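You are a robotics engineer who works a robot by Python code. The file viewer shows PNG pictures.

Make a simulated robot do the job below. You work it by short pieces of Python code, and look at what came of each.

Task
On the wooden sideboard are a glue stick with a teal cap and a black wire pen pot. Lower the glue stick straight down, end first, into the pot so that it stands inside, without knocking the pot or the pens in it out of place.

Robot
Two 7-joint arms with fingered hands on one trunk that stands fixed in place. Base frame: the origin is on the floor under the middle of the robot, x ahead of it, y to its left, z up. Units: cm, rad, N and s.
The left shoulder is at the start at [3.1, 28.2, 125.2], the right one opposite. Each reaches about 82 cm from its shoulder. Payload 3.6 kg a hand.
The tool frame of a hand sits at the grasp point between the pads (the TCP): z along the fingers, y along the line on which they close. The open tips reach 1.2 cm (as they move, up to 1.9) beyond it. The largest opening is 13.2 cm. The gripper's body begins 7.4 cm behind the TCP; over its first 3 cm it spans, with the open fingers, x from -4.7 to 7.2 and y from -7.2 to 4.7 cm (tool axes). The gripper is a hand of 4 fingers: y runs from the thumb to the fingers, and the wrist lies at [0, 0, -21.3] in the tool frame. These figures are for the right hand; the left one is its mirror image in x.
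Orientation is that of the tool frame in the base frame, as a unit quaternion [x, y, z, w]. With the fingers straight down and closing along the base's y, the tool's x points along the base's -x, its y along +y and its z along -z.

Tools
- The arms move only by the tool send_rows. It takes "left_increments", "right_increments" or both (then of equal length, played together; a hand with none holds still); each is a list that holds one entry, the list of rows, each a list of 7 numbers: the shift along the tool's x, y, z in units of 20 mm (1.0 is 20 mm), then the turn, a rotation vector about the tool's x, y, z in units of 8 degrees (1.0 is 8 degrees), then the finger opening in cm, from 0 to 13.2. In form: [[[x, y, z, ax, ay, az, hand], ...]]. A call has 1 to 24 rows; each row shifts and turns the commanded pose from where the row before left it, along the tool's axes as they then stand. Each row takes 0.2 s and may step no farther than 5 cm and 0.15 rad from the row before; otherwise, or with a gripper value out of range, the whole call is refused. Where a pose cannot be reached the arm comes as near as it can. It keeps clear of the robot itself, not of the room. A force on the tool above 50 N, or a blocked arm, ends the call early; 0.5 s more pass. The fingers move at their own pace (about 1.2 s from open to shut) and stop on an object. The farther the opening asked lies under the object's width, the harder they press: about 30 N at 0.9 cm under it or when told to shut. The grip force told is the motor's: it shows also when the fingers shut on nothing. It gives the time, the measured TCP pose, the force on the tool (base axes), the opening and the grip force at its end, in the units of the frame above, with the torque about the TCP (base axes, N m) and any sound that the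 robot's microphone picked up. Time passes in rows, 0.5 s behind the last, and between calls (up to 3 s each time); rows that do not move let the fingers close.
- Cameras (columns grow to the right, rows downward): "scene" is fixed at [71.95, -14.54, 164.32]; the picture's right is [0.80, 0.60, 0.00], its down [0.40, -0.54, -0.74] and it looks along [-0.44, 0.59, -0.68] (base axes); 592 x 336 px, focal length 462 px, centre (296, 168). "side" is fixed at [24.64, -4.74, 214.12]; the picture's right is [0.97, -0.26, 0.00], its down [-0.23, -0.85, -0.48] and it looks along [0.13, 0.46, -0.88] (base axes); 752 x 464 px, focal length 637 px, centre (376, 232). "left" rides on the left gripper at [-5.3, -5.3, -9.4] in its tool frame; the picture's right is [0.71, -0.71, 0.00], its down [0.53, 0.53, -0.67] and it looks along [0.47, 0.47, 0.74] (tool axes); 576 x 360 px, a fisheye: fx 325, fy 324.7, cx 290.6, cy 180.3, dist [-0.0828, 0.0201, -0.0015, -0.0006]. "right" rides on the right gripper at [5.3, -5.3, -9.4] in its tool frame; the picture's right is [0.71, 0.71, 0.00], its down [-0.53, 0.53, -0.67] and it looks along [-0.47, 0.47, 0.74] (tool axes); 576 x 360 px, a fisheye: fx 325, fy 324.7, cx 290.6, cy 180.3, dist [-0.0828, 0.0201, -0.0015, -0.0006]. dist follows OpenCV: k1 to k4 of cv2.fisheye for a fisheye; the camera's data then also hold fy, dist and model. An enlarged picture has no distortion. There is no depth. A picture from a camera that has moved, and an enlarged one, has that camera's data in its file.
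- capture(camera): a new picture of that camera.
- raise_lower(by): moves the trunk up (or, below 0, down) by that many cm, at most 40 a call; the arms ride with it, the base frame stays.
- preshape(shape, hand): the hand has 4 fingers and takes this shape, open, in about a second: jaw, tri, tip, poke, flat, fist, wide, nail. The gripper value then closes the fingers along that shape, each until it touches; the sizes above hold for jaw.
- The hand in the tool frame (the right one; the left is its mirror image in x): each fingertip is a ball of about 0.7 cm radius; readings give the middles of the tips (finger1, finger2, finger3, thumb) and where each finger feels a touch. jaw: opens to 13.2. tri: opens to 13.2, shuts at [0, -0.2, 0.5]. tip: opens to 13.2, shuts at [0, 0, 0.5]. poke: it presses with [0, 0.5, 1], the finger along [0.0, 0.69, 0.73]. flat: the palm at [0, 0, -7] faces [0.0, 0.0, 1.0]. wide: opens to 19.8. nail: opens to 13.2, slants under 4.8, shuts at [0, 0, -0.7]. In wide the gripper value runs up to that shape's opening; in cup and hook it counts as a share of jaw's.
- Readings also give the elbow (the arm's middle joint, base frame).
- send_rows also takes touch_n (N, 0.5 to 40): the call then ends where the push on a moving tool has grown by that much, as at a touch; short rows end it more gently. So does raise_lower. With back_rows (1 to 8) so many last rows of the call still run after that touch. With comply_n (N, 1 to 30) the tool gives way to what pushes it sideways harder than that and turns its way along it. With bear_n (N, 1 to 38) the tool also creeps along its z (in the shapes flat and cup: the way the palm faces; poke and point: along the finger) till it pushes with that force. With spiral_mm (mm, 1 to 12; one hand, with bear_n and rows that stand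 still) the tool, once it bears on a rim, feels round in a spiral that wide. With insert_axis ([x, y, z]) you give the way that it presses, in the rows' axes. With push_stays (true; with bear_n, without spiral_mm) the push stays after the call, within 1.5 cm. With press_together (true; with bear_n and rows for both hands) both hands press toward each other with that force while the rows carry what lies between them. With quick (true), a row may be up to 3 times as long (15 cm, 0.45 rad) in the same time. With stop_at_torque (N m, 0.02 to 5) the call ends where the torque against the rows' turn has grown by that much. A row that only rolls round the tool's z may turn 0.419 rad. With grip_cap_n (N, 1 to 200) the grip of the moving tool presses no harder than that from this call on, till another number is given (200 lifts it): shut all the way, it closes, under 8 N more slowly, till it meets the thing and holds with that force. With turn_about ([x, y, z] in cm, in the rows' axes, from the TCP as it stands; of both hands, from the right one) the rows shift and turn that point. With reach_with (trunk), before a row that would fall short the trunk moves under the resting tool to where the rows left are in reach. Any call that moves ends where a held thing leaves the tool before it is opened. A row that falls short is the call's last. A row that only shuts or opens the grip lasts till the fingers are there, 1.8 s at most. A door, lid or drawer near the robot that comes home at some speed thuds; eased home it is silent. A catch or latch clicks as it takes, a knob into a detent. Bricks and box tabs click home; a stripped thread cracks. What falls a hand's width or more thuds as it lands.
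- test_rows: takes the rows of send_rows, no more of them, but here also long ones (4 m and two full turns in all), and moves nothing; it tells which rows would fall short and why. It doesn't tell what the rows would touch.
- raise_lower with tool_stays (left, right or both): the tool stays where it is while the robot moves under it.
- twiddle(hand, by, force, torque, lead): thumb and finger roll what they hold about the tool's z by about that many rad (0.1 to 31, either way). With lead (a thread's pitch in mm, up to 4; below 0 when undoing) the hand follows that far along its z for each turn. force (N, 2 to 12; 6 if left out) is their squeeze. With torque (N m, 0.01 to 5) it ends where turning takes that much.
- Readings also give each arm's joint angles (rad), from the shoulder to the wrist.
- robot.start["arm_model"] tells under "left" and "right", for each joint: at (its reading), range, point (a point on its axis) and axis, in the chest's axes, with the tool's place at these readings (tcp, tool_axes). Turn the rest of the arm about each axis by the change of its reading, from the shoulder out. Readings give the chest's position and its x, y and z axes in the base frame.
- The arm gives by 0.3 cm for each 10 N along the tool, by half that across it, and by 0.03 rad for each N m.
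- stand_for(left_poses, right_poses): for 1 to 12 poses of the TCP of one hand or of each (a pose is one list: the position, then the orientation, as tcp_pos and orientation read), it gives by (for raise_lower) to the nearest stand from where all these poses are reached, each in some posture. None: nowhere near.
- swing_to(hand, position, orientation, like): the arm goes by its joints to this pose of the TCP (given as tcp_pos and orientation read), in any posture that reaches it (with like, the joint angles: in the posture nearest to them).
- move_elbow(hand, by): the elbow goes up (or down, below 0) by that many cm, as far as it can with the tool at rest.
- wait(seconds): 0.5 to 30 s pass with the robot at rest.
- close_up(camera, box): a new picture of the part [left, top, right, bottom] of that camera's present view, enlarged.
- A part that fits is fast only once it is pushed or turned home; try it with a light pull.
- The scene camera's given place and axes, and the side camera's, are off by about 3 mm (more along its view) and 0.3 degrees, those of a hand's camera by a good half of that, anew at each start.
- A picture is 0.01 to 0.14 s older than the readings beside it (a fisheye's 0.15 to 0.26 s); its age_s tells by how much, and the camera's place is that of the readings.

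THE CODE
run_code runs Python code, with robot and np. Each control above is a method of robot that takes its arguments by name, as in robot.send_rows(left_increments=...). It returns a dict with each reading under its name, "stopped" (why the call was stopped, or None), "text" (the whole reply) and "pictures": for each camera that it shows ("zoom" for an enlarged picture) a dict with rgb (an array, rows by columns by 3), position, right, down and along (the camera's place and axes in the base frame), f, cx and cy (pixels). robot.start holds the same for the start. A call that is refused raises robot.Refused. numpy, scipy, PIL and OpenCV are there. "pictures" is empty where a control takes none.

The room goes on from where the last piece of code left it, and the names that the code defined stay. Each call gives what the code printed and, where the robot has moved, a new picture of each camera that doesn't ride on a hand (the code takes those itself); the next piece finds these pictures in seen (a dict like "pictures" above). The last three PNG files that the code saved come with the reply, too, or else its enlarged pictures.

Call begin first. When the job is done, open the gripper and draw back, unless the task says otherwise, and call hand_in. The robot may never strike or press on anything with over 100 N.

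Request:
begin()

```text
The code runs in /workdir/runs/start0.
t: 0.0
left_tcp_pos: [29.84, 37.85, 111.26]
left_orientation: [0.0, 1.0, 0.0, -0.001]
left_contact_force: [0.7, -0.1, -0.5]
left_wrist_torque: [0.0, -0.02, -0.02]
left_grip_width: 13.17
left_grip_force: 0.2
left_shape: jaw
left_fingertips: [[-7.3, -0.04, 0.52], [0.0, 7.33, 0.5], [7.34, 0.01, 0.51], [-0.05, -7.28, 0.51]]
left_joint angles: [0.517, 1.602, -0.222, 2.321, -1.342, 1.717, -0.663]
left_elbow: [10.2, 58.57, 127.99]
right_tcp_pos: [35.46, 0.17, 113.01]
right_orientation: [0.0, 1.0, 0.0, 0.0]
right_contact_force: [0.1, -0.4, -0.6]
right_wrist_torque: [0.01, 0.03, 0.01]
right_grip_width: 13.2
right_grip_force: 0.0
right_shape: jaw
right_fingertips: [[7.15, -0.01, 0.57], [-0.01, 7.19, 0.48], [-7.18, 0.05, 0.48], [-0.04, -7.27, 0.53]]
right_joint angles: [1.574, 0.408, -1.056, 1.772, 1.642, -1.777, 0.108]
right_elbow: [35.44, -28.25, 128.27]
trunk travel left (down, up): [-52.5, 15.1]
chest position: [0.29, -0.03, 124.75]
chest axes: [[1.0, 0.0002, -0.0073], [-0.0002, 1.0, -0.0001], [0.0073, 0.0001, 1.0]]
at 0 s; pictures: scene, side
```

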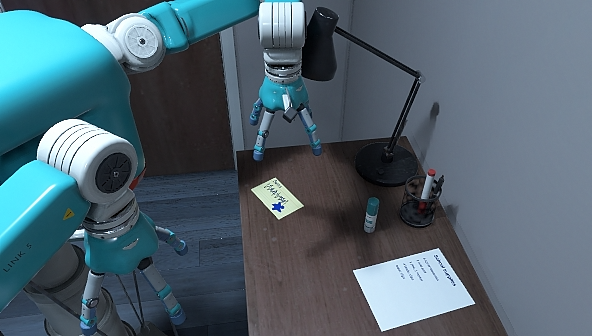

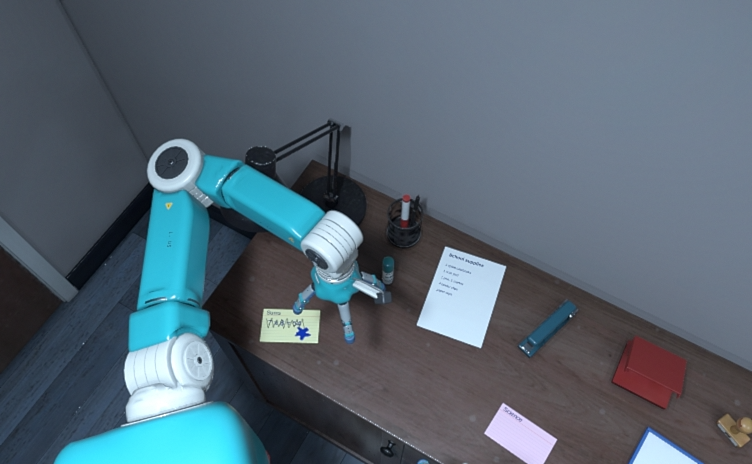

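```python
import numpy as np
from PIL import Image
print(robot.start.keys())
for k,v in robot.start['pictures'].items():
    print(k,{a:b for a,b in v.items() if a!='rgb'})
z1=robot.close_up(camera='scene',box=[345,150,465,250])
z2=robot.close_up(camera='side',box=[355,180,455,300])
for z in (z1,z2):
    print(z['text'])
    for k,v in z['pictures'].items(): print(k,v['rgb'].shape,{a:b for a,b in v.items() if a!='rgb'})
print(robot.start['arm_model'])
```

```text
dict_keys(['stopped', 'text', 't', 'left_tcp_pos', 'left_orientation', 'left_contact_force', 'left_wrist_torque', 'left_grip_width', 'left_grip_force', 'left_shape', 'left_fingertips', 'left_joint angles', 'left_elbow', 'right_tcp_pos', 'right_orientation', 'right_contact_force', 'right_wrist_torque', 'right_grip_width', 'right_grip_force', 'right_shape', 'right_fingertips', 'right_joint angles', 'right_elbow', 'trunk travel left (down, up)', 'chest position', 'chest axes', 'pictures', 'arm_model'])
scene {'position': array([ 71.95, -14.54, 164.32]), 'right': array([0.8017, 0.5977, 0.    ]), 'down': array([ 0.4037, -0.5415, -0.7374]), 'along': array([-0.4408,  0.5912, -0.6754]), 'f': 461.6, 'cx': 296.0, 'cy': 168.0, 'age_s': 0.023}
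right {'position': array([ 30.03,  -5.15, 122.52]), 'right': array([-0.7068,  0.7074,  0.0009]), 'down': array([0.5264, 0.5253, 0.6685]), 'along': array([ 0.4725,  0.473 , -0.7437]), 'f': 325.0, 'cx': 290.6, 'cy': 180.3, 'fy': 324.7, 'dist': array([-0.0828,  0.0201, -0.0015, -0.0006]), 'model': 'fisheye', 'age_s': 0.224}
left {'position': array([ 35.26,  32.73, 120.77]), 'right': array([-7.073e-01, -7.069e-01, -6.000e-04]), 'down': array([-0.5262,  0.526 ,  0.6681]), 'along': array([-0.4719,  0.4729, -0.7441]), 'f': 325.0, 'cx': 290.6, 'cy': 180.3, 'fy': 324.7, 'dist': array([-0.0828,  0.0201, -0.0015, -0.0006]), 'model': 'fisheye', 'age_s': 0.232}
side {'position': array([ 24.64,  -4.74, 214.12]), 'right': array([ 0.9651, -0.2617,  0.    ]), 'down': array([-0.2297, -0.8469, -0.4795]), 'along': array([ 0.1255,  0.4628, -0.8775]), 'f': 637.4, 'cx': 376.0, 'cy': 232.0, 'age_s': 0.026}
3.36 times; it has an f, cx and cy of its own
zoom (336, 592, 3) {'position': array([ 71.95, -14.54, 164.32]), 'right': array([0.8017, 0.5977, 0.    ]), 'down': array([ 0.4037, -0.5415, -0.7374]), 'along': array([-0.4408,  0.5912, -0.6754]), 'f': 1550.9, 'cx': -70.2, 'cy': 60.5, 'age_s': 0.023}
3.87 times; it has an f, cx and cy of its own
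zoom (464, 752, 3) {'position': array([ 24.64,  -4.74, 214.12]), 'right': array([ 0.9651, -0.2617,  0.    ]), 'down': array([-0.2297, -0.8469, -0.4795]), 'along': array([ 0.1255,  0.4628, -0.8775]), 'f': 2464.7, 'cx': 263.9, 'cy': 201.1, 'age_s': 0.026}
{'left': {'at': [0.51627, 1.60274, -0.22166, 2.32146, -1.34198, 1.71828, -0.6627], 'range': [[-1.15192, 2.96706], [-0.40143, 2.56563], [-2.56563, 2.56563], [0.03491, 2.51327], [-2.86234, 2.86234], [-2.00713, 2.00713], [-3.00197, 3.00197]], 'point': [[1.91, 21.45, 0.15], [2.9, 28.18, 0.4], [4.12, 37.44, 1.01], [9.76, 58.62, 3.21], [17.53, 53.26, 5.28], [29.43, 37.99, 8.24], [29.47, 37.99, 2.74]], 'axis': [[0.0002, -0.9553, -0.2956], [0.8693, -0.1459, 0.4723], [-0.1307, -0.9893, -0.065], [0.274, 0.027, -0.9614], [-0.6076, 0.7797, -0.1513], [0.7883, 0.6153, 0.0059], [-0.0074, -0.0001, 1.0]], 'slides': [False, False, False, False, False, False, False], 'tcp': [29.59, 37.99, -13.05], 'tool_axes': [[-1.0, -0.0002, -0.0074], [-0.0002, 1.0, 0.0001], [0.0074, 0.0001, -1.0]]}, 'right': {'at': [1.57446, 0.40841, -1.05505, 1.77099, 1.64218, -1.77762, 0.10838], 'range': [[-1.15192, 2.96706], [-0.40143, 2.56563], [-2.56563, 2.56563], [0.03491, 2.51327], [-2.86234, 2.86234], [-2.00713, 2.00713], [-3.00197, 3.00197]], 'point': [[1.91, -21.47, 0.15], [3.92, -27.67, 2.08], [13.22, -28.63, 2.42], [35.2, -28.03, 3.84], [37.11, -18.79, 5.95], [35.0, 0.26, 9.95], [35.05, 0.26, 4.45]], 'axis': [[-0.0002, -0.9554, 0.2955], [0.0044, -0.2955, -0.9553], [0.9941, -0.1023, 0.0362], [-0.0573, -0.2114, 0.9757], [-0.1074, 0.973, 0.2045], [0.9941, 0.1079, 0.0087], [0.0087, 0.0001, -1.0]], 'slides': [False, False, False, False, False, False, False], 'tcp': [35.19, 0.26, -11.33], 'tool_axes': [[-1.0, 0.0003, -0.0087], [0.0003, 1.0, 0.0001], [0.0087, 0.0001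, -1.0]]}}
at 0 s; pictures: 002_zoom.png, 003_zoom.png
```

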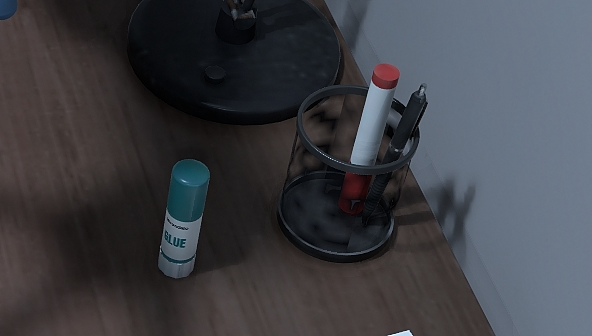

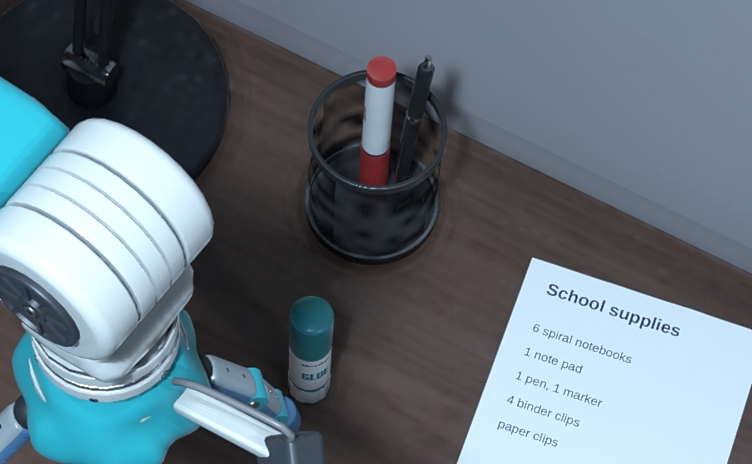

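```python
def ray(p,u,v):
    import cv2
    if p.get('model')=='fisheye':
        K=np.array([[p['f'],0,p['cx']],[0,p['fy'],p['cy']],[0,0,1.]])
        x,y=cv2.fisheye.undistortPoints(np.array([[[u,v]]],float),K,np.array(p['dist'],float))[0,0]
    else:
        x=(u-p['cx'])/p['f'];y=(v-p['cy'])/p['f']
    d=x*np.array(p['right'])+y*np.array(p['down'])+np.array(p['along'])
    return np.array(p['position'],float),d/np.linalg.norm(d)
def tri(*obs):
    A=np.zeros((3,3));b=np.zeros(3);R=[]
    for p,u,v in obs:
        o,d=ray(p,u,v);M=np.eye(3)-np.outer(d,d);A+=M;b+=M@o;R.append((o,M))
    X=np.linalg.solve(A,b)
    return X.round(2),[round(float(np.linalg.norm(M@(X-o))),2) for o,M in R]
def onz(p,u,v,z):
    o,d=ray(p,u,v);return (o+d*(z-o[2])/d[2]).round(2)
def proj(p,X):
    X=np.atleast_2d(X)-np.array(p['position'])
    c=np.stack([X@p['right'],X@p['down'],X@p['along']],1)
    if p.get('model')=='fisheye':
        r=np.hypot(c[:,0],c[:,1]);th=np.arctan2(r,c[:,2]);k=p['dist']
        td=th*(1+k[0]*th**2+k[1]*th**4+k[2]*th**6+k[3]*th**8)
        return np.stack([p['cx']+p['f']*td*c[:,0]/r,p['cy']+p['fy']*td*c[:,1]/r],1)
    return np.stack([p['cx']+p['f']*c[:,0]/c[:,2],p['cy']+p['f']*c[:,1]/c[:,2]],1)
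A=z1['pictures']['zoom'];B=z2['pictures']['zoom']
print('glue top',tri((A,190,172),(B,311,311)))
print('glue base',tri((A,176,266),(B,309,389)))
print('marker top',tri((A,385,72),(B,381,67)))
print('pen top',tri((A,423,86),(B,428,57)))
print('rim c',tri((A,358,128),(B,378,130)))
print('base c',tri((A,337,217),(B,371,208)))
print('paper corner',tri((A,409,330),(B,532,258)))
def show(p,name,s=2,gamma=0.7):
    im=(255*(p['rgb']/255.)**gamma).astype(np.uint8)
    Image.fromarray(im).resize((im.shape[1]*s,im.shape[0]*s),Image.LANCZOS).save(name)
za=robot.close_up(camera='scene',box=[385,165,465,230])['pictures']['zoom']
zb=robot.close_up(camera='side',box=[375,185,440,255])['pictures']['zoom']
show(za,'za.png');show(zb,'zb.png')
show(robot.start['pictures']['right'],'r.png')
```

```text
glue top (array([43.17, 53.76, 88.41]), [0.27, 0.27])
glue base (array([43.21, 53.46, 78.81]), [0.05, 0.05])
marker top (array([50.73, 65.91, 92.68]), [0.18, 0.18])
pen top (array([53.47, 65.62, 93.12]), [0.15, 0.15])
rim c (array([50.31, 64.38, 88.25]), [0.13, 0.13])
base c (array([50.33, 64.39, 78.92]), [0.05, 0.05])
paper corner (array([58.9 , 58.44, 78.49]), [0.15, 0.15])
at 0 s; pictures: za.png, zb.png, r.png
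```

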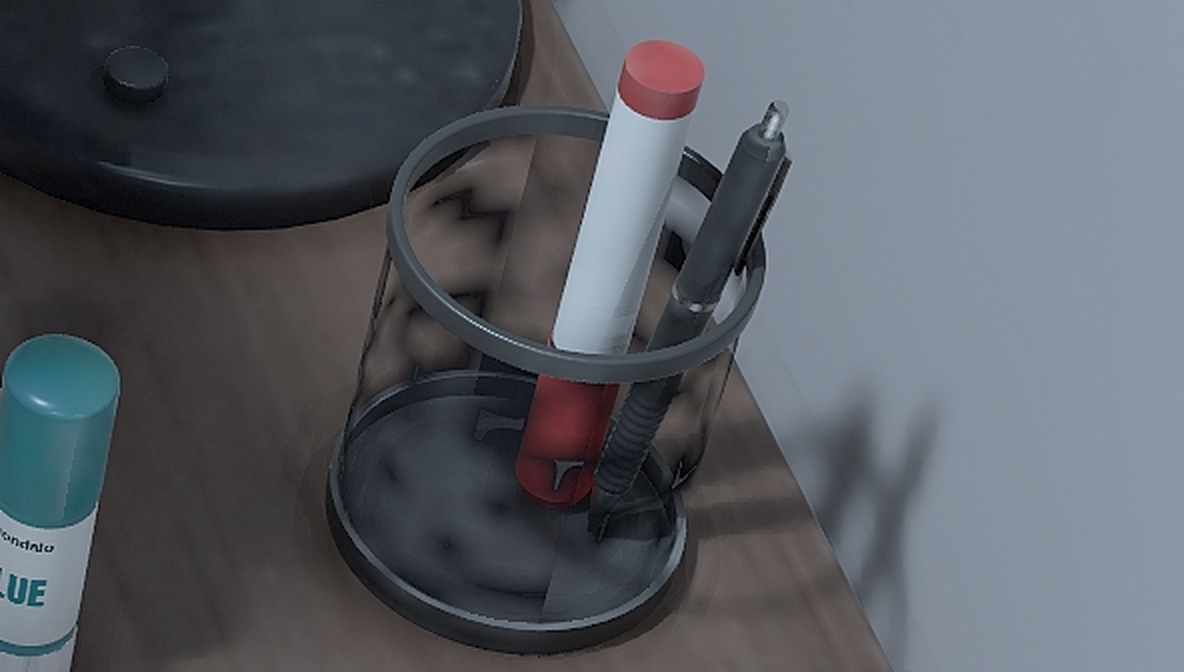

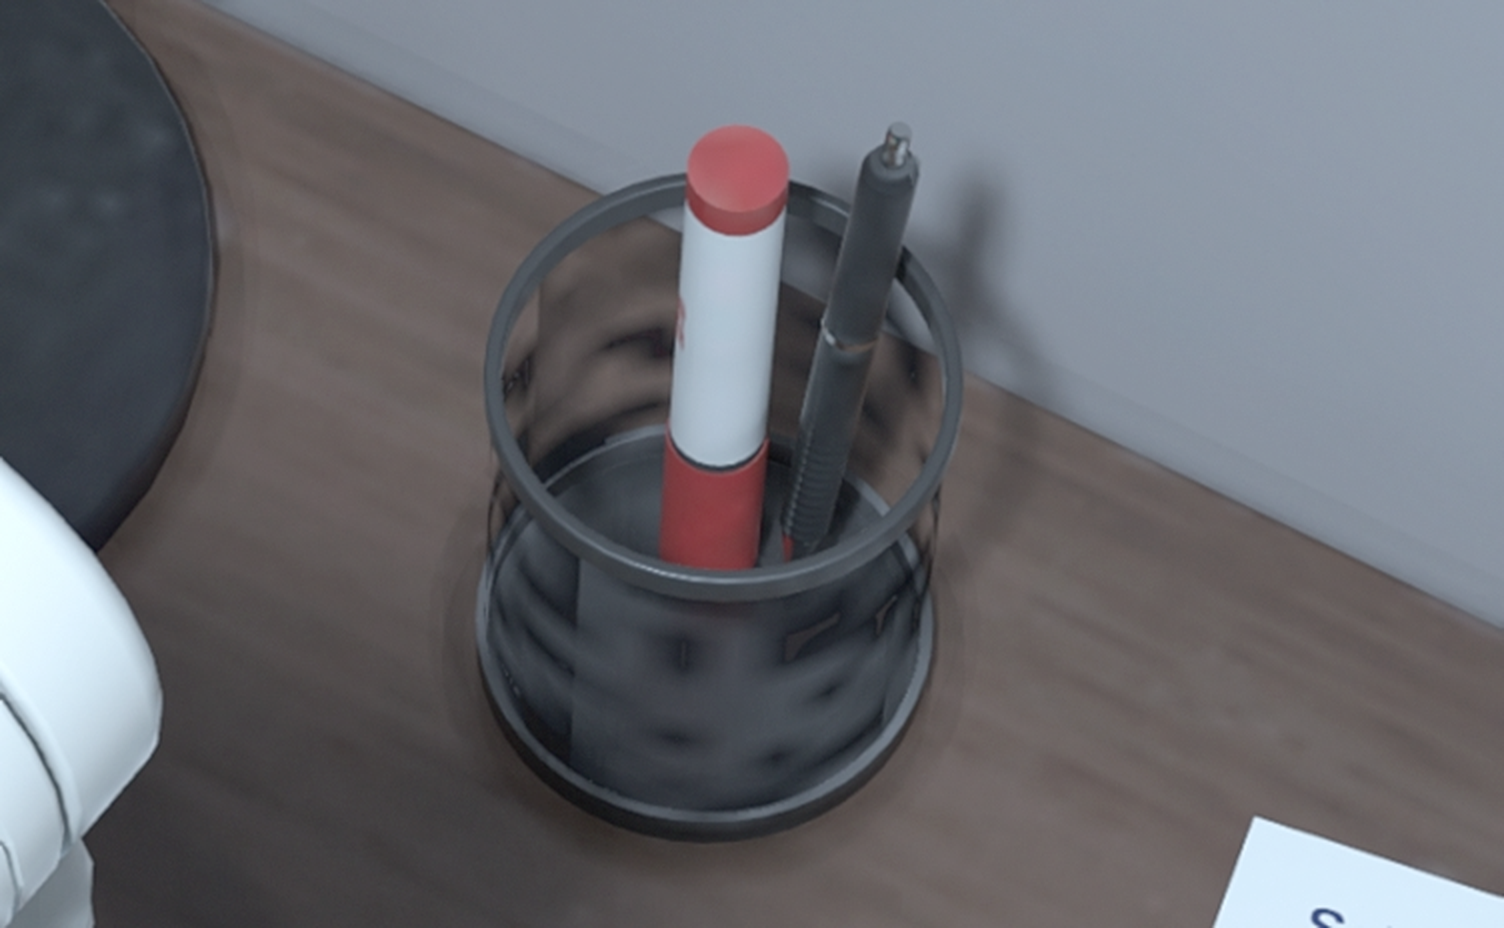

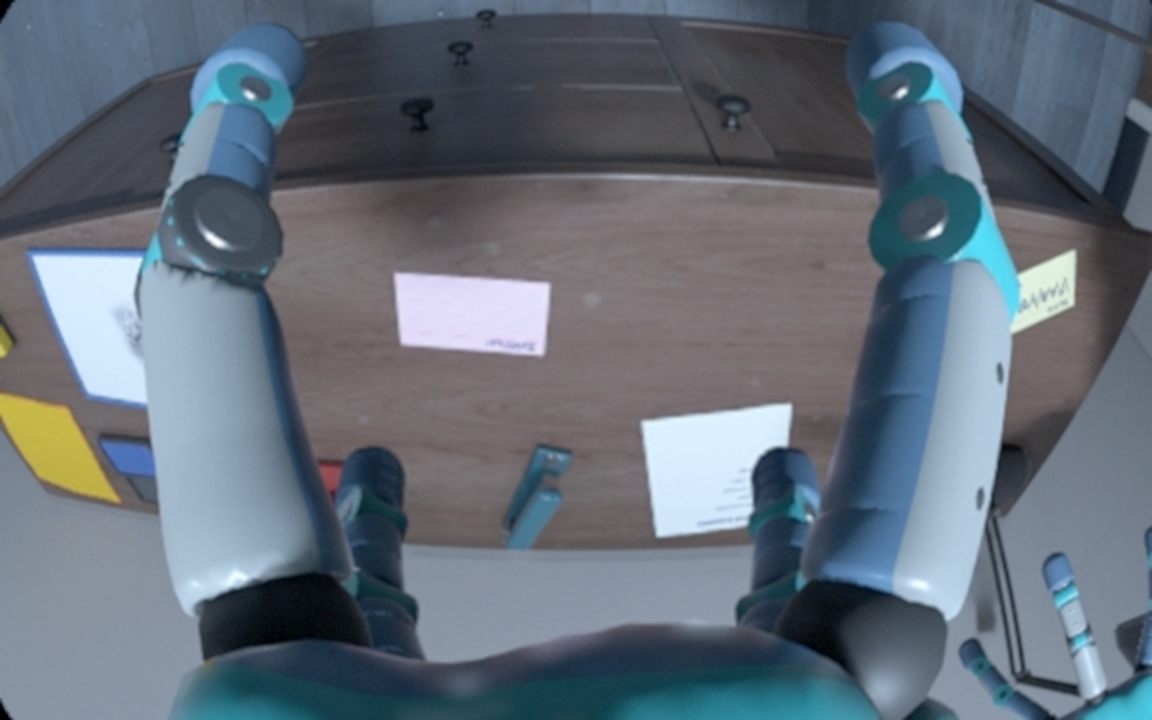

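```python
S=robot.start['pictures']['scene'];D=robot.start['pictures']['side']
print('lamp joint',tri((S,419,76),(D,333,123)))
print('lamp head top',tri((S,326,13),(D,260,155)))
print('lamp base',tri((S,388,160),(D,333,200)))
print('back edge',onz(zb,205/2,0,78.5),onz(zb,1504/2,628/2,78.5),onz(za,553/2,0,78.5),onz(za,892/2,672/2,78.5))
print('front edge',onz(S,237,152,78.5),onz(S,247,335,78.5))
# rim fit
from scipy.optimize import least_squares
def fitc(obs,x0):
    def f(x):
        r=[]
        for p,pts in obs:
            for u,v in pts:
                o,d=ray(p,u,v);X=o+d*(x[2]-o[2])/d[2]
                r.append(np.hypot(X[0]-x[0],X[1]-x[1])-x[3])
        return r
    s=least_squares(f,x0);return s.x.round(2),np.round(s.fun,2)
ra=np.array([(397,215),(420,150),(470,118),(540,107),(700,160),(760,250),(740,310),(680,348),(600,360),(520,345),(450,303),(410,260)])/2
rb=np.array([(493,370),(520,280),(590,210),(670,178),(810,190),(915,265),(955,380),(925,480),(840,553),(730,577),(620,557),(530,480)])/2
print(fitc([(za,ra),(zb,rb)],[50,64,88,4]))
print('marker top',tri((za,664/2,66/2),(zb,738/2,167/2)))
print('marker bot',onz(za,553/2,478/2,79.0),'pen bot',onz(za,594/2,537/2,79.0))
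print('pen top',tri((za,779/2,105/2),(zb,899/2,128/2)))
print('pen ring',tri((za,696/2,298/2),(zb,851/2,335/2)))
zc=robot.close_up(camera='scene',box=[345,188,400,243])['pictures']['zoom']
zd=robot.close_up(camera='side',box=[360,245,420,295])['pictures']['zoom']
show(zc,'za.png');show(zd,'zb.png');show(S,'s.png')
```

```text
lamp joint (array([ 38.11,  80.05, 106.15]), [0.08, 0.08])
lamp head top (array([ 22.11,  62.8 , 123.65]), [0.1, 0.1])
lamp base (array([35.69, 76.78, 80.59]), [0.33, 0.33])
back edge [45.2  80.49 78.5 ] [64.65 61.09 78.5 ] [43.04 82.32 78.5 ] [59.52 65.59 78.5 ]
front edge [-1.64 55.93 78.5 ] [37.35 15.69 78.5 ]
(array([50.27, 64.42, 88.43,  4.02]), array([ 0.1 ,  0.08,  0.05, -0.02, -0.16, -0.11, -0.11, -0.07,  0.06,
        0.16,  0.1 ,  0.15, -0.11, -0.05,  0.04,  0.13,  0.15,  0.12,
        0.02, -0.03, -0.08, -0.14, -0.1 , -0.18]))
marker top (array([50.79, 65.87, 92.71]), [0.11, 0.11])
marker bot [50.69 65.98 79.  ] pen bot [52.29 64.83 79.  ]
pen top (array([53.49, 65.56, 93.29]), [0.12, 0.12])
pen ring (array([52.95, 65.35, 87.13]), [0.07, 0.07])
at 0 s; pictures: za.png, zb.png, s.png
```

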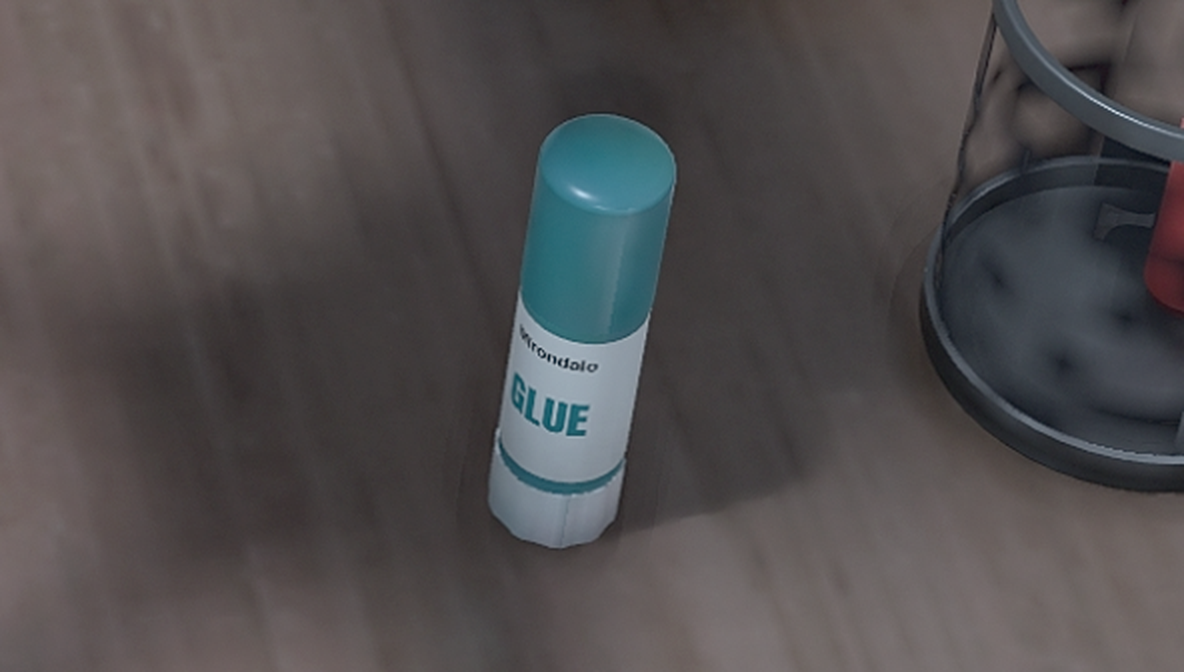

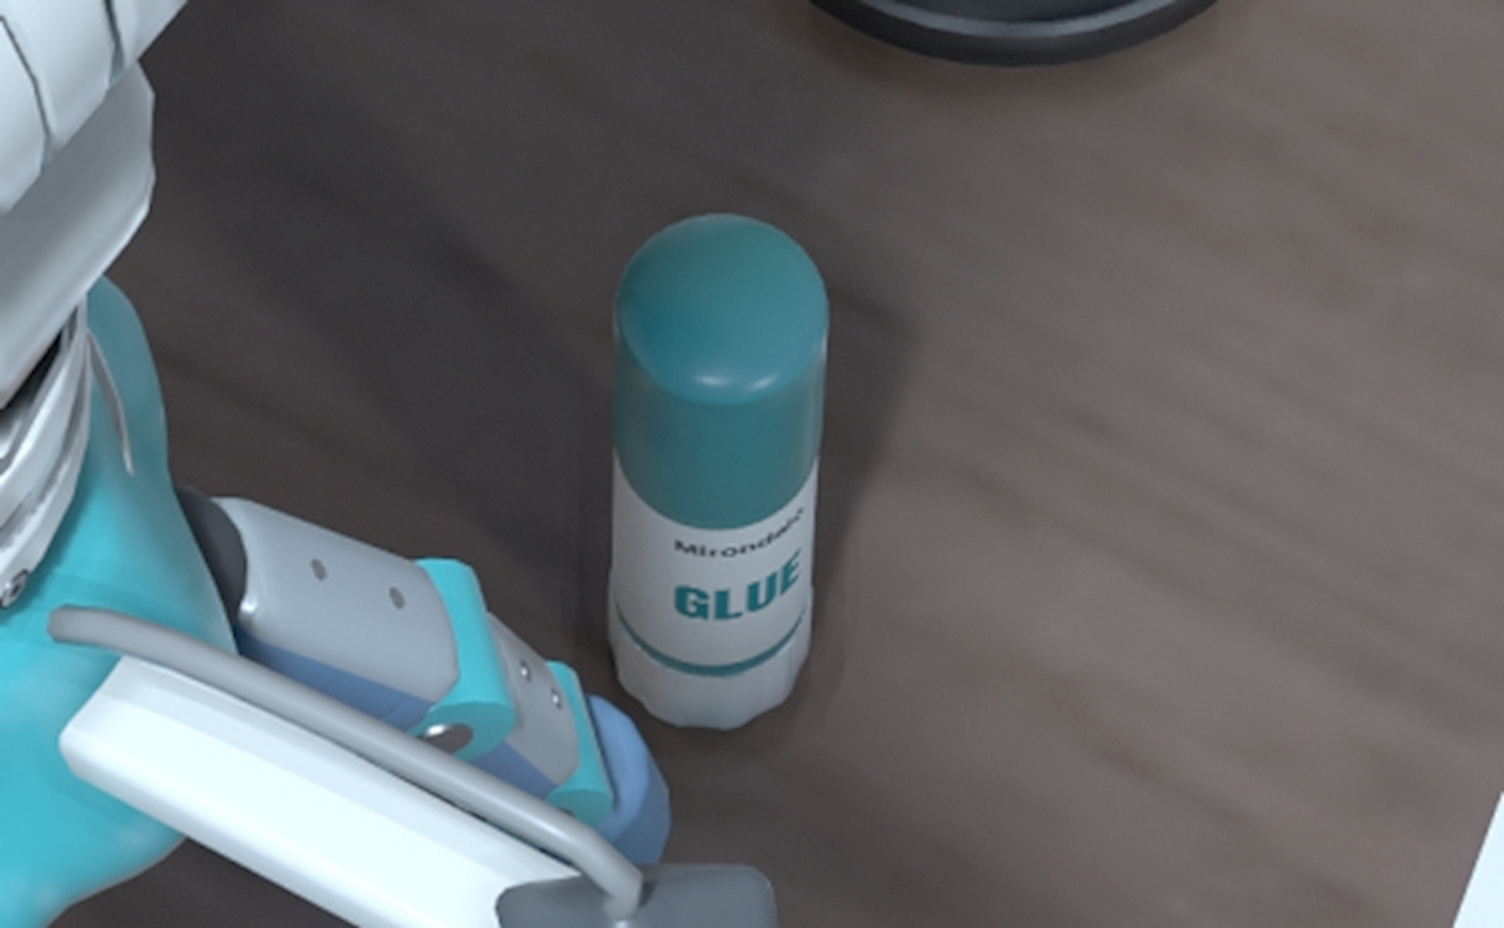

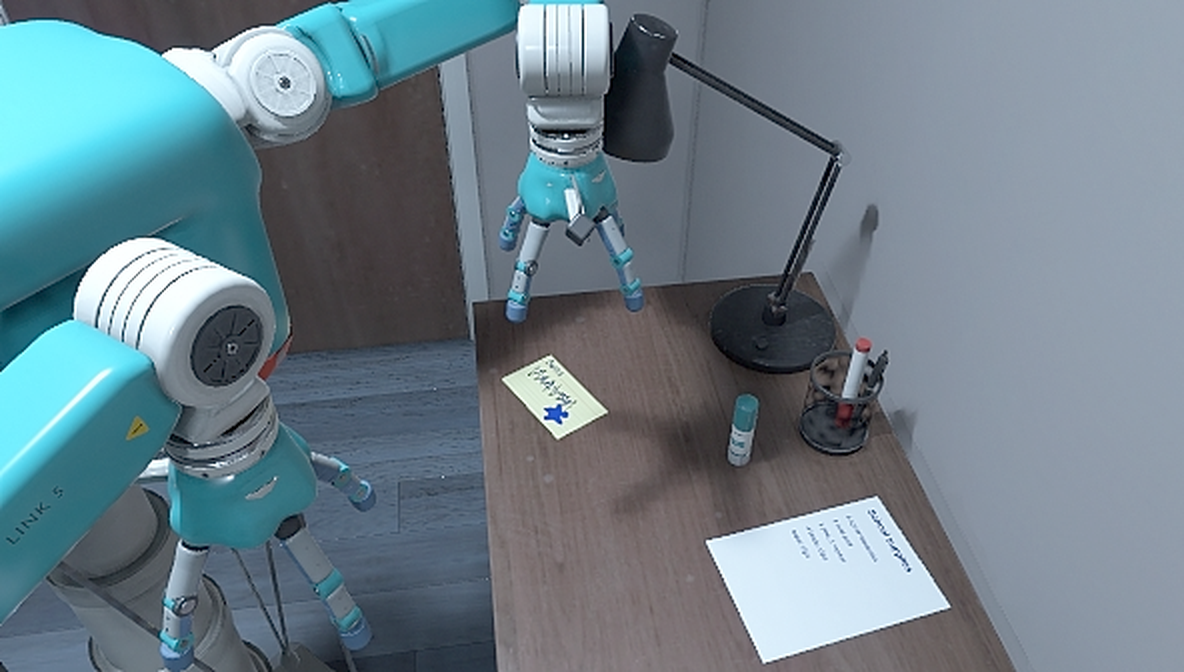

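```python
r=robot.preshape(shape='tip',hand='left');print(r['text'])
r=robot.send_rows(left_increments=[[[0,0,0,0,0,0,2.6]]]);print(r['text'])
ze=robot.close_up(camera='scene',box=[225,50,355,170])['pictures']['zoom'];show(ze,'za.png')
zf=robot.close_up(camera='side',box=[270,220,410,360])['pictures']['zoom'];show(zf,'zb.png')
L=robot.capture(camera='left')['pictures']['left'];show(L,'l.png')
```

```text
t: 0.9
left_tcp_pos: [29.75, 38.01, 111.26]
left_orientation: [0.0, 1.0, 0.0, -0.002]
left_contact_force: [0.3, 1.0, 0.9]
left_wrist_torque: [-0.01, -0.01, -0.01]
left_grip_width: 13.17
left_grip_force: 0.0
left_shape: tip
left_fingertips: [[-9.4, -0.02, -0.89], [0.0, 7.33, 0.5], [9.43, -0.01, -0.79], [-0.05, -7.28, 0.51]]
left_joint angles: [0.517, 1.6, -0.223, 2.321, -1.344, 1.719, -0.663]
left_elbow: [10.2, 58.57, 127.99]
right_tcp_pos: [35.43, 0.25, 112.91]
right_orientation: [0.0, 1.0, 0.0, 0.0]
right_contact_force: [-0.1, -0.2, 0.6]
right_wrist_torque: [0.02, 0.02, -0.01]
right_grip_width: 13.2
right_grip_force: 0.1
right_shape: jaw
right_fingertips: [[7.15, -0.01, 0.57], [-0.01, 7.19, 0.48], [-7.18, 0.05, 0.48], [-0.04, -7.27, 0.53]]
right_joint angles: [1.574, 0.407, -1.056, 1.77, 1.642, -1.777, 0.106]
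right_elbow: [35.61, -27.84, 128.3]
trunk travel left (down, up): [-52.5, 15.1]
chest position: [0.3, -0.03, 124.75]
chest axes: [[1.0, 0.0002, -0.0074], [-0.0002, 1.0, 0.0], [0.0074, 0.0, 1.0]]
t: 4.2
left_tcp_pos: [29.77, 37.95, 111.39]
left_orientation: [0.0, 1.0, 0.0, -0.002]
left_contact_force: [0.3, -0.4, -0.2]
left_mean force: [0.0, -0.08, 0.03]
left_wrist_torque: [0.01, 0.0, 0.0]
left_grip_width: 2.6
left_grip_force: 0.0
left_shape: tip
left_fingertips: [[-9.31, -0.02, -0.56], [-0.03, 1.84, 0.52], [9.12, 0.02, -0.51], [0.02, -2.0, 0.45]]
left_joint angles: [0.513, 1.607, -0.216, 2.325, -1.337, 1.717, -0.661]
left_elbow: [9.83, 58.64, 127.98]
right_tcp_pos: [35.41, 0.25, 112.92]
right_orientation: [0.0, 1.0, 0.0, 0.0]
right_contact_force: [0.0, 0.0, -0.1]
right_mean force: [0.02, 0.06, 0.0]
right_wrist_torque: [0.0, -0.01, 0.01]
right_grip_width: 13.2
right_grip_force: 0.0
right_shape: jaw
right_fingertips: [[7.15, -0.01, 0.57], [-0.01, 7.19, 0.48], [-7.18, 0.05, 0.48], [-0.04, -7.27, 0.53]]
right_joint angles: [1.574, 0.407, -1.056, 1.77, 1.641, -1.777, 0.106]
right_elbow: [35.61, -27.84, 128.3]
left joints allow a turn about the tool's z of: [2.269, -3.665]
trunk travel left (down, up): [-52.5, 15.1]
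chest position: [0.28, -0.04, 124.75]
chest axes: [[1.0, 0.0001, -0.0072], [-0.0001, 1.0, 0.0], [0.0072, 0.0, 1.0]]
at 4 s; pictures: scene, side, za.png, zb.png, l.png
```

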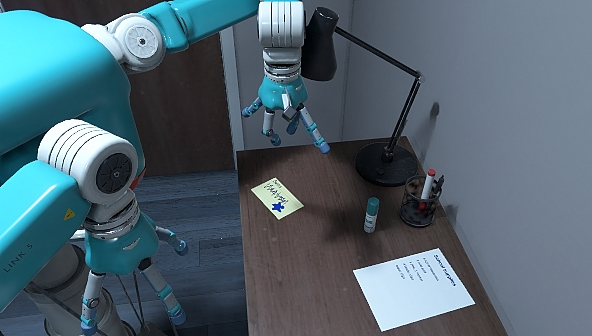

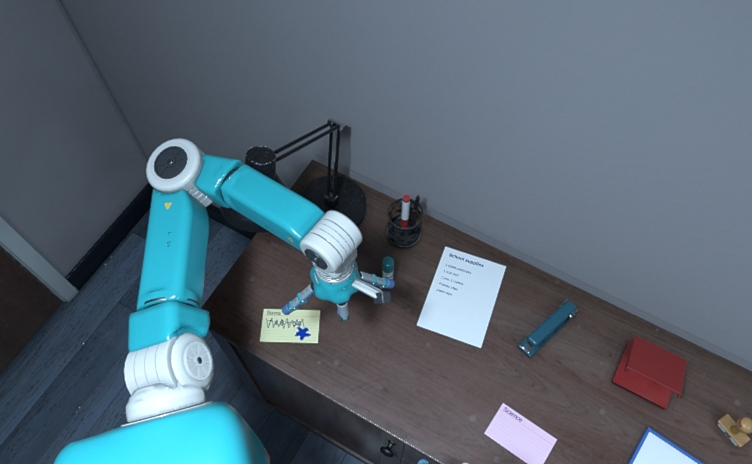

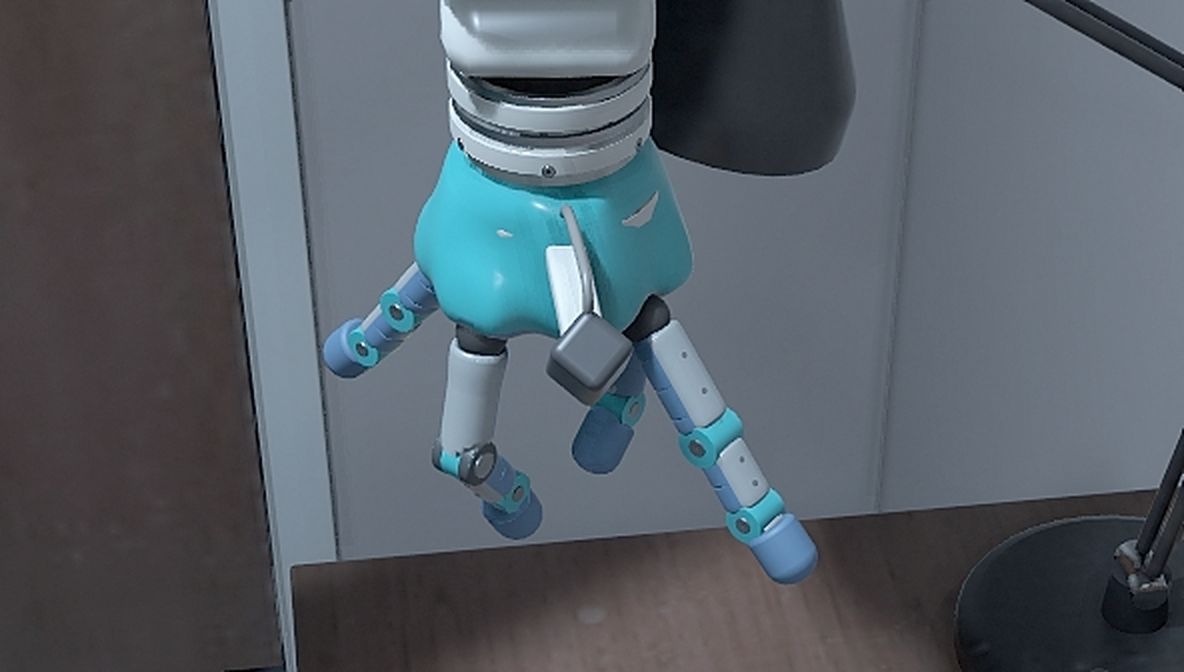

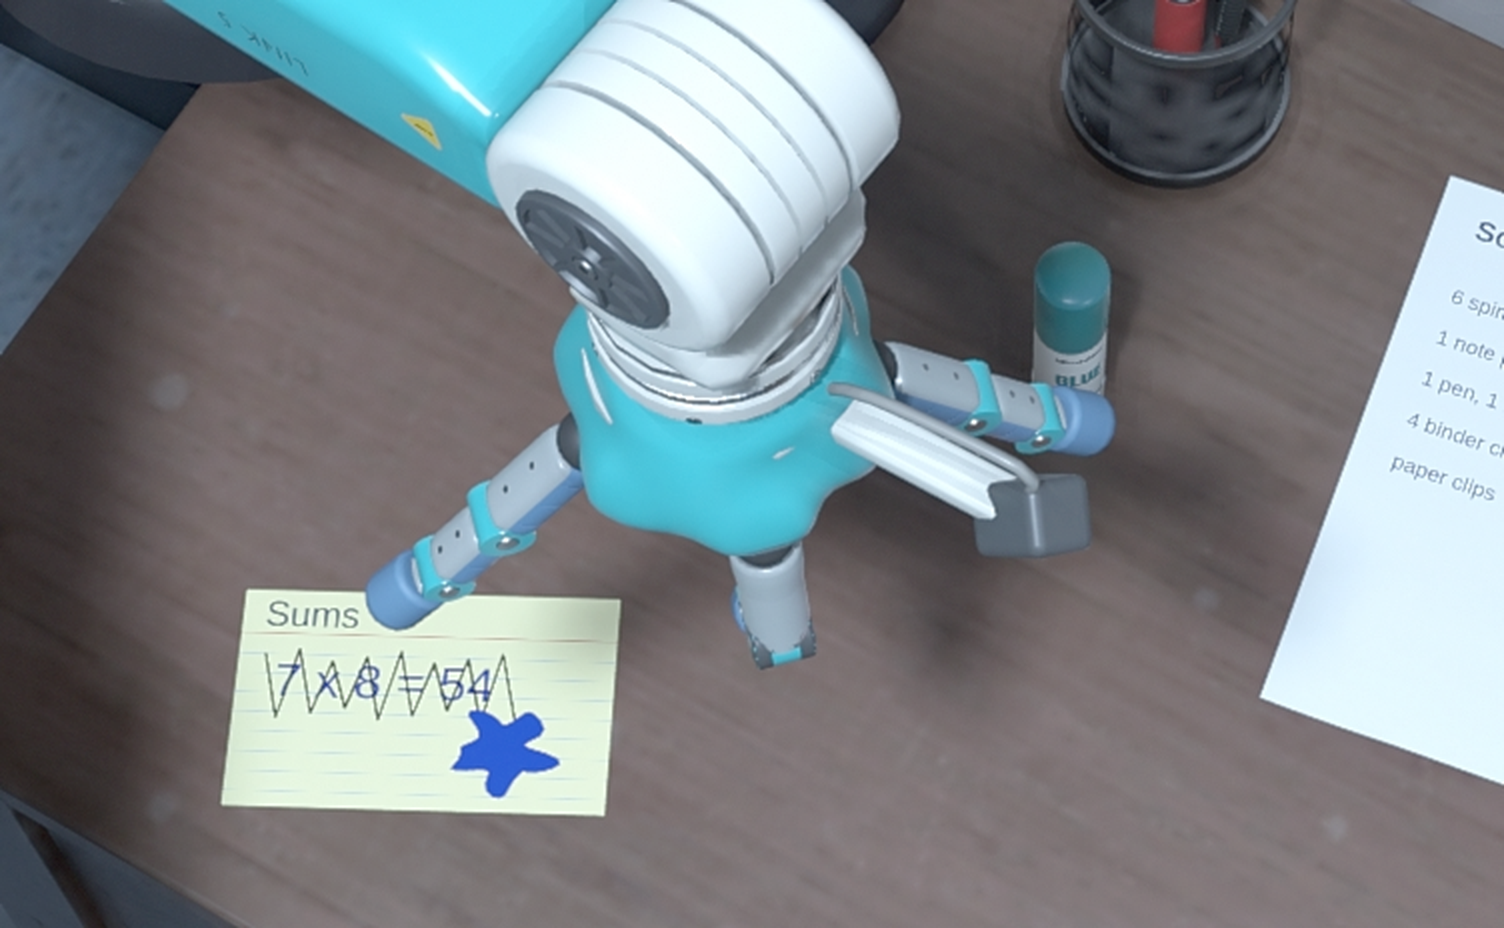

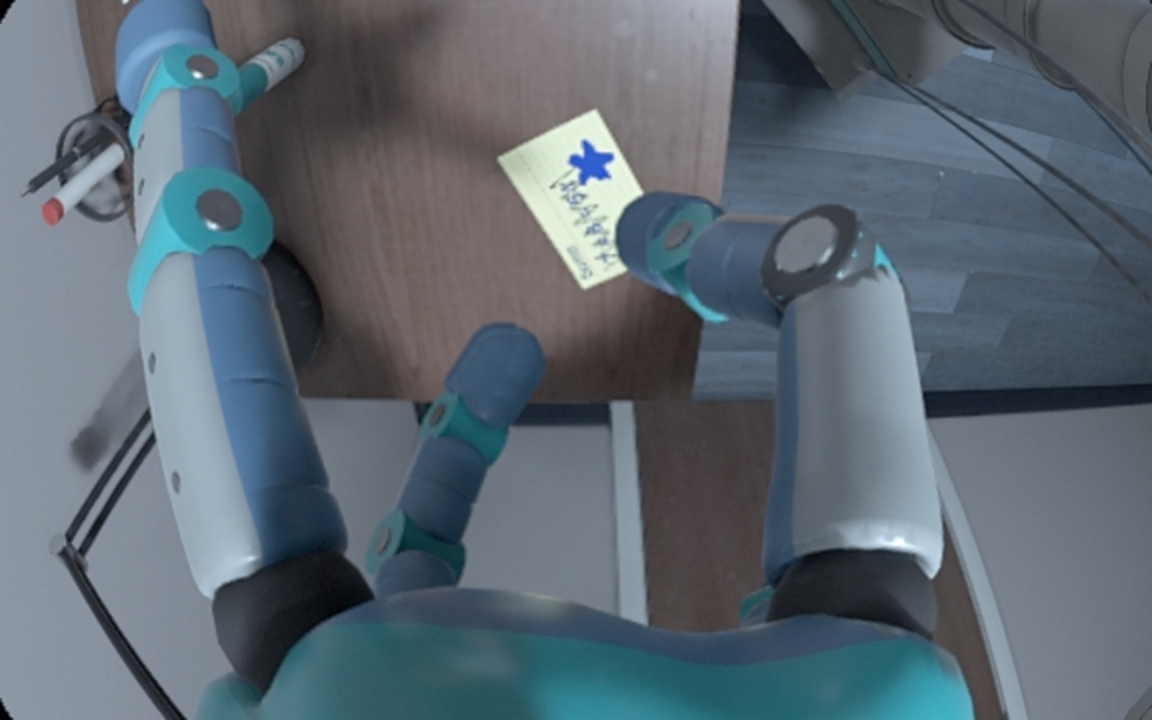

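```python
print('wall by shadows',tri((S,436,107),(D,347,131)),tri((za,930/2,405/2),(zb,985/2,185/2)),tri((za,858/2,410/2),(zb,830/2,165/2)))
print('stick dome centre',tri((zc,607/2,160/2),(zd,722/2,305/2)))
# cylinder fit by silhouettes
def fitcyl(obs,x0):
    def f(x):
        r=[]
        for p,pts in obs:
            for u,v in pts:
                o,d=ray(p,u,v);n=np.array([-d[1],d[0]]);n/=np.linalg.norm(n)
                r.append(abs((x[:2]-o[:2])@n)-x[2])
        return r
    s=least_squares(f,x0);return s.x.round(2),np.round(s.fun,2)
print(fitcyl([(zc,np.array([(537,170),(676,180),(520,290),(652,310),(500,425),(628,450)])/2),(zd,np.array([(615,310),(829,310),(615,450),(819,455),(613,560),(813,570)])/2)],np.array([43.2,53.6,1.3])))
print(fitcyl([(za,np.array([(620,80),(703,90),(553,335),(632,345),(518,460),(600,450)])/2),(zb,np.array([(687,180),(789,180),(670,420),(768,425),(660,550),(759,550)])/2)],np.array([50.7,65.9,.9])))
print('stick base',fitc([(zc,np.array([(489,500),(507,530),(555,547),(597,540),(617,515)])/2),(zd,np.array([(618,680),(640,706),(672,725),(730,729),(770,711),(795,688)])/2)],[43.2,53.6,78.5,1.3]))
print('pot base',fitc([(za,np.array([(327,490),(350,570),(430,630),(540,655),(640,625),(685,560)])/2),(zb,np.array([(480,660),(520,750),(610,820),(720,842),(830,805),(910,725)])/2)],[50.3,64.4,78.5,4.1]))
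g=robot.close_up(camera='scene',box=[270,0,440,100])['pictures']['zoom'];show(g,'za.png')
h=robot.close_up(camera='side',box=[140,110,360,250])['pictures']['zoom'];show(h,'zb.png',gamma=0.5)
```

```text
wall by shadows (array([42.16, 85.23, 95.87]), [0.15, 0.15]) (array([57.5 , 70.77, 81.8 ]), [0.01, 0.01]) (array([55.59, 74.01, 77.79]), [0.27, 0.27])
stick dome centre (array([43.2 , 53.56, 88.54]), [0.15, 0.15])
(array([43.2 , 53.37,  1.24]), array([ 0.03,  0.01,  0.  , -0.  , -0.01,  0.01,  0.02,  0.01, -0.02,
       -0.02, -0.02, -0.01]))
(array([50.79, 65.69,  0.88]), array([-0.01,  0.01, -0.01,  0.02,  0.03, -0.03, -0.01, -0.03, -0.01,
       -0.01,  0.01,  0.03]))
stick base (array([43.22, 53.62, 78.67,  1.15]), array([ 0.21,  0.16,  0.01,  0.01, -0.  , -0.03, -0.1 , -0.14, -0.12,
       -0.06,  0.05]))
pot base (array([50.34, 64.54, 78.46,  4.08]), array([ 0.24,  0.25,  0.1 ,  0.03, -0.05,  0.05, -0.06, -0.17, -0.18,
       -0.11, -0.13,  0.03]))
at 4 s; pictures: za.png, zb.png
```

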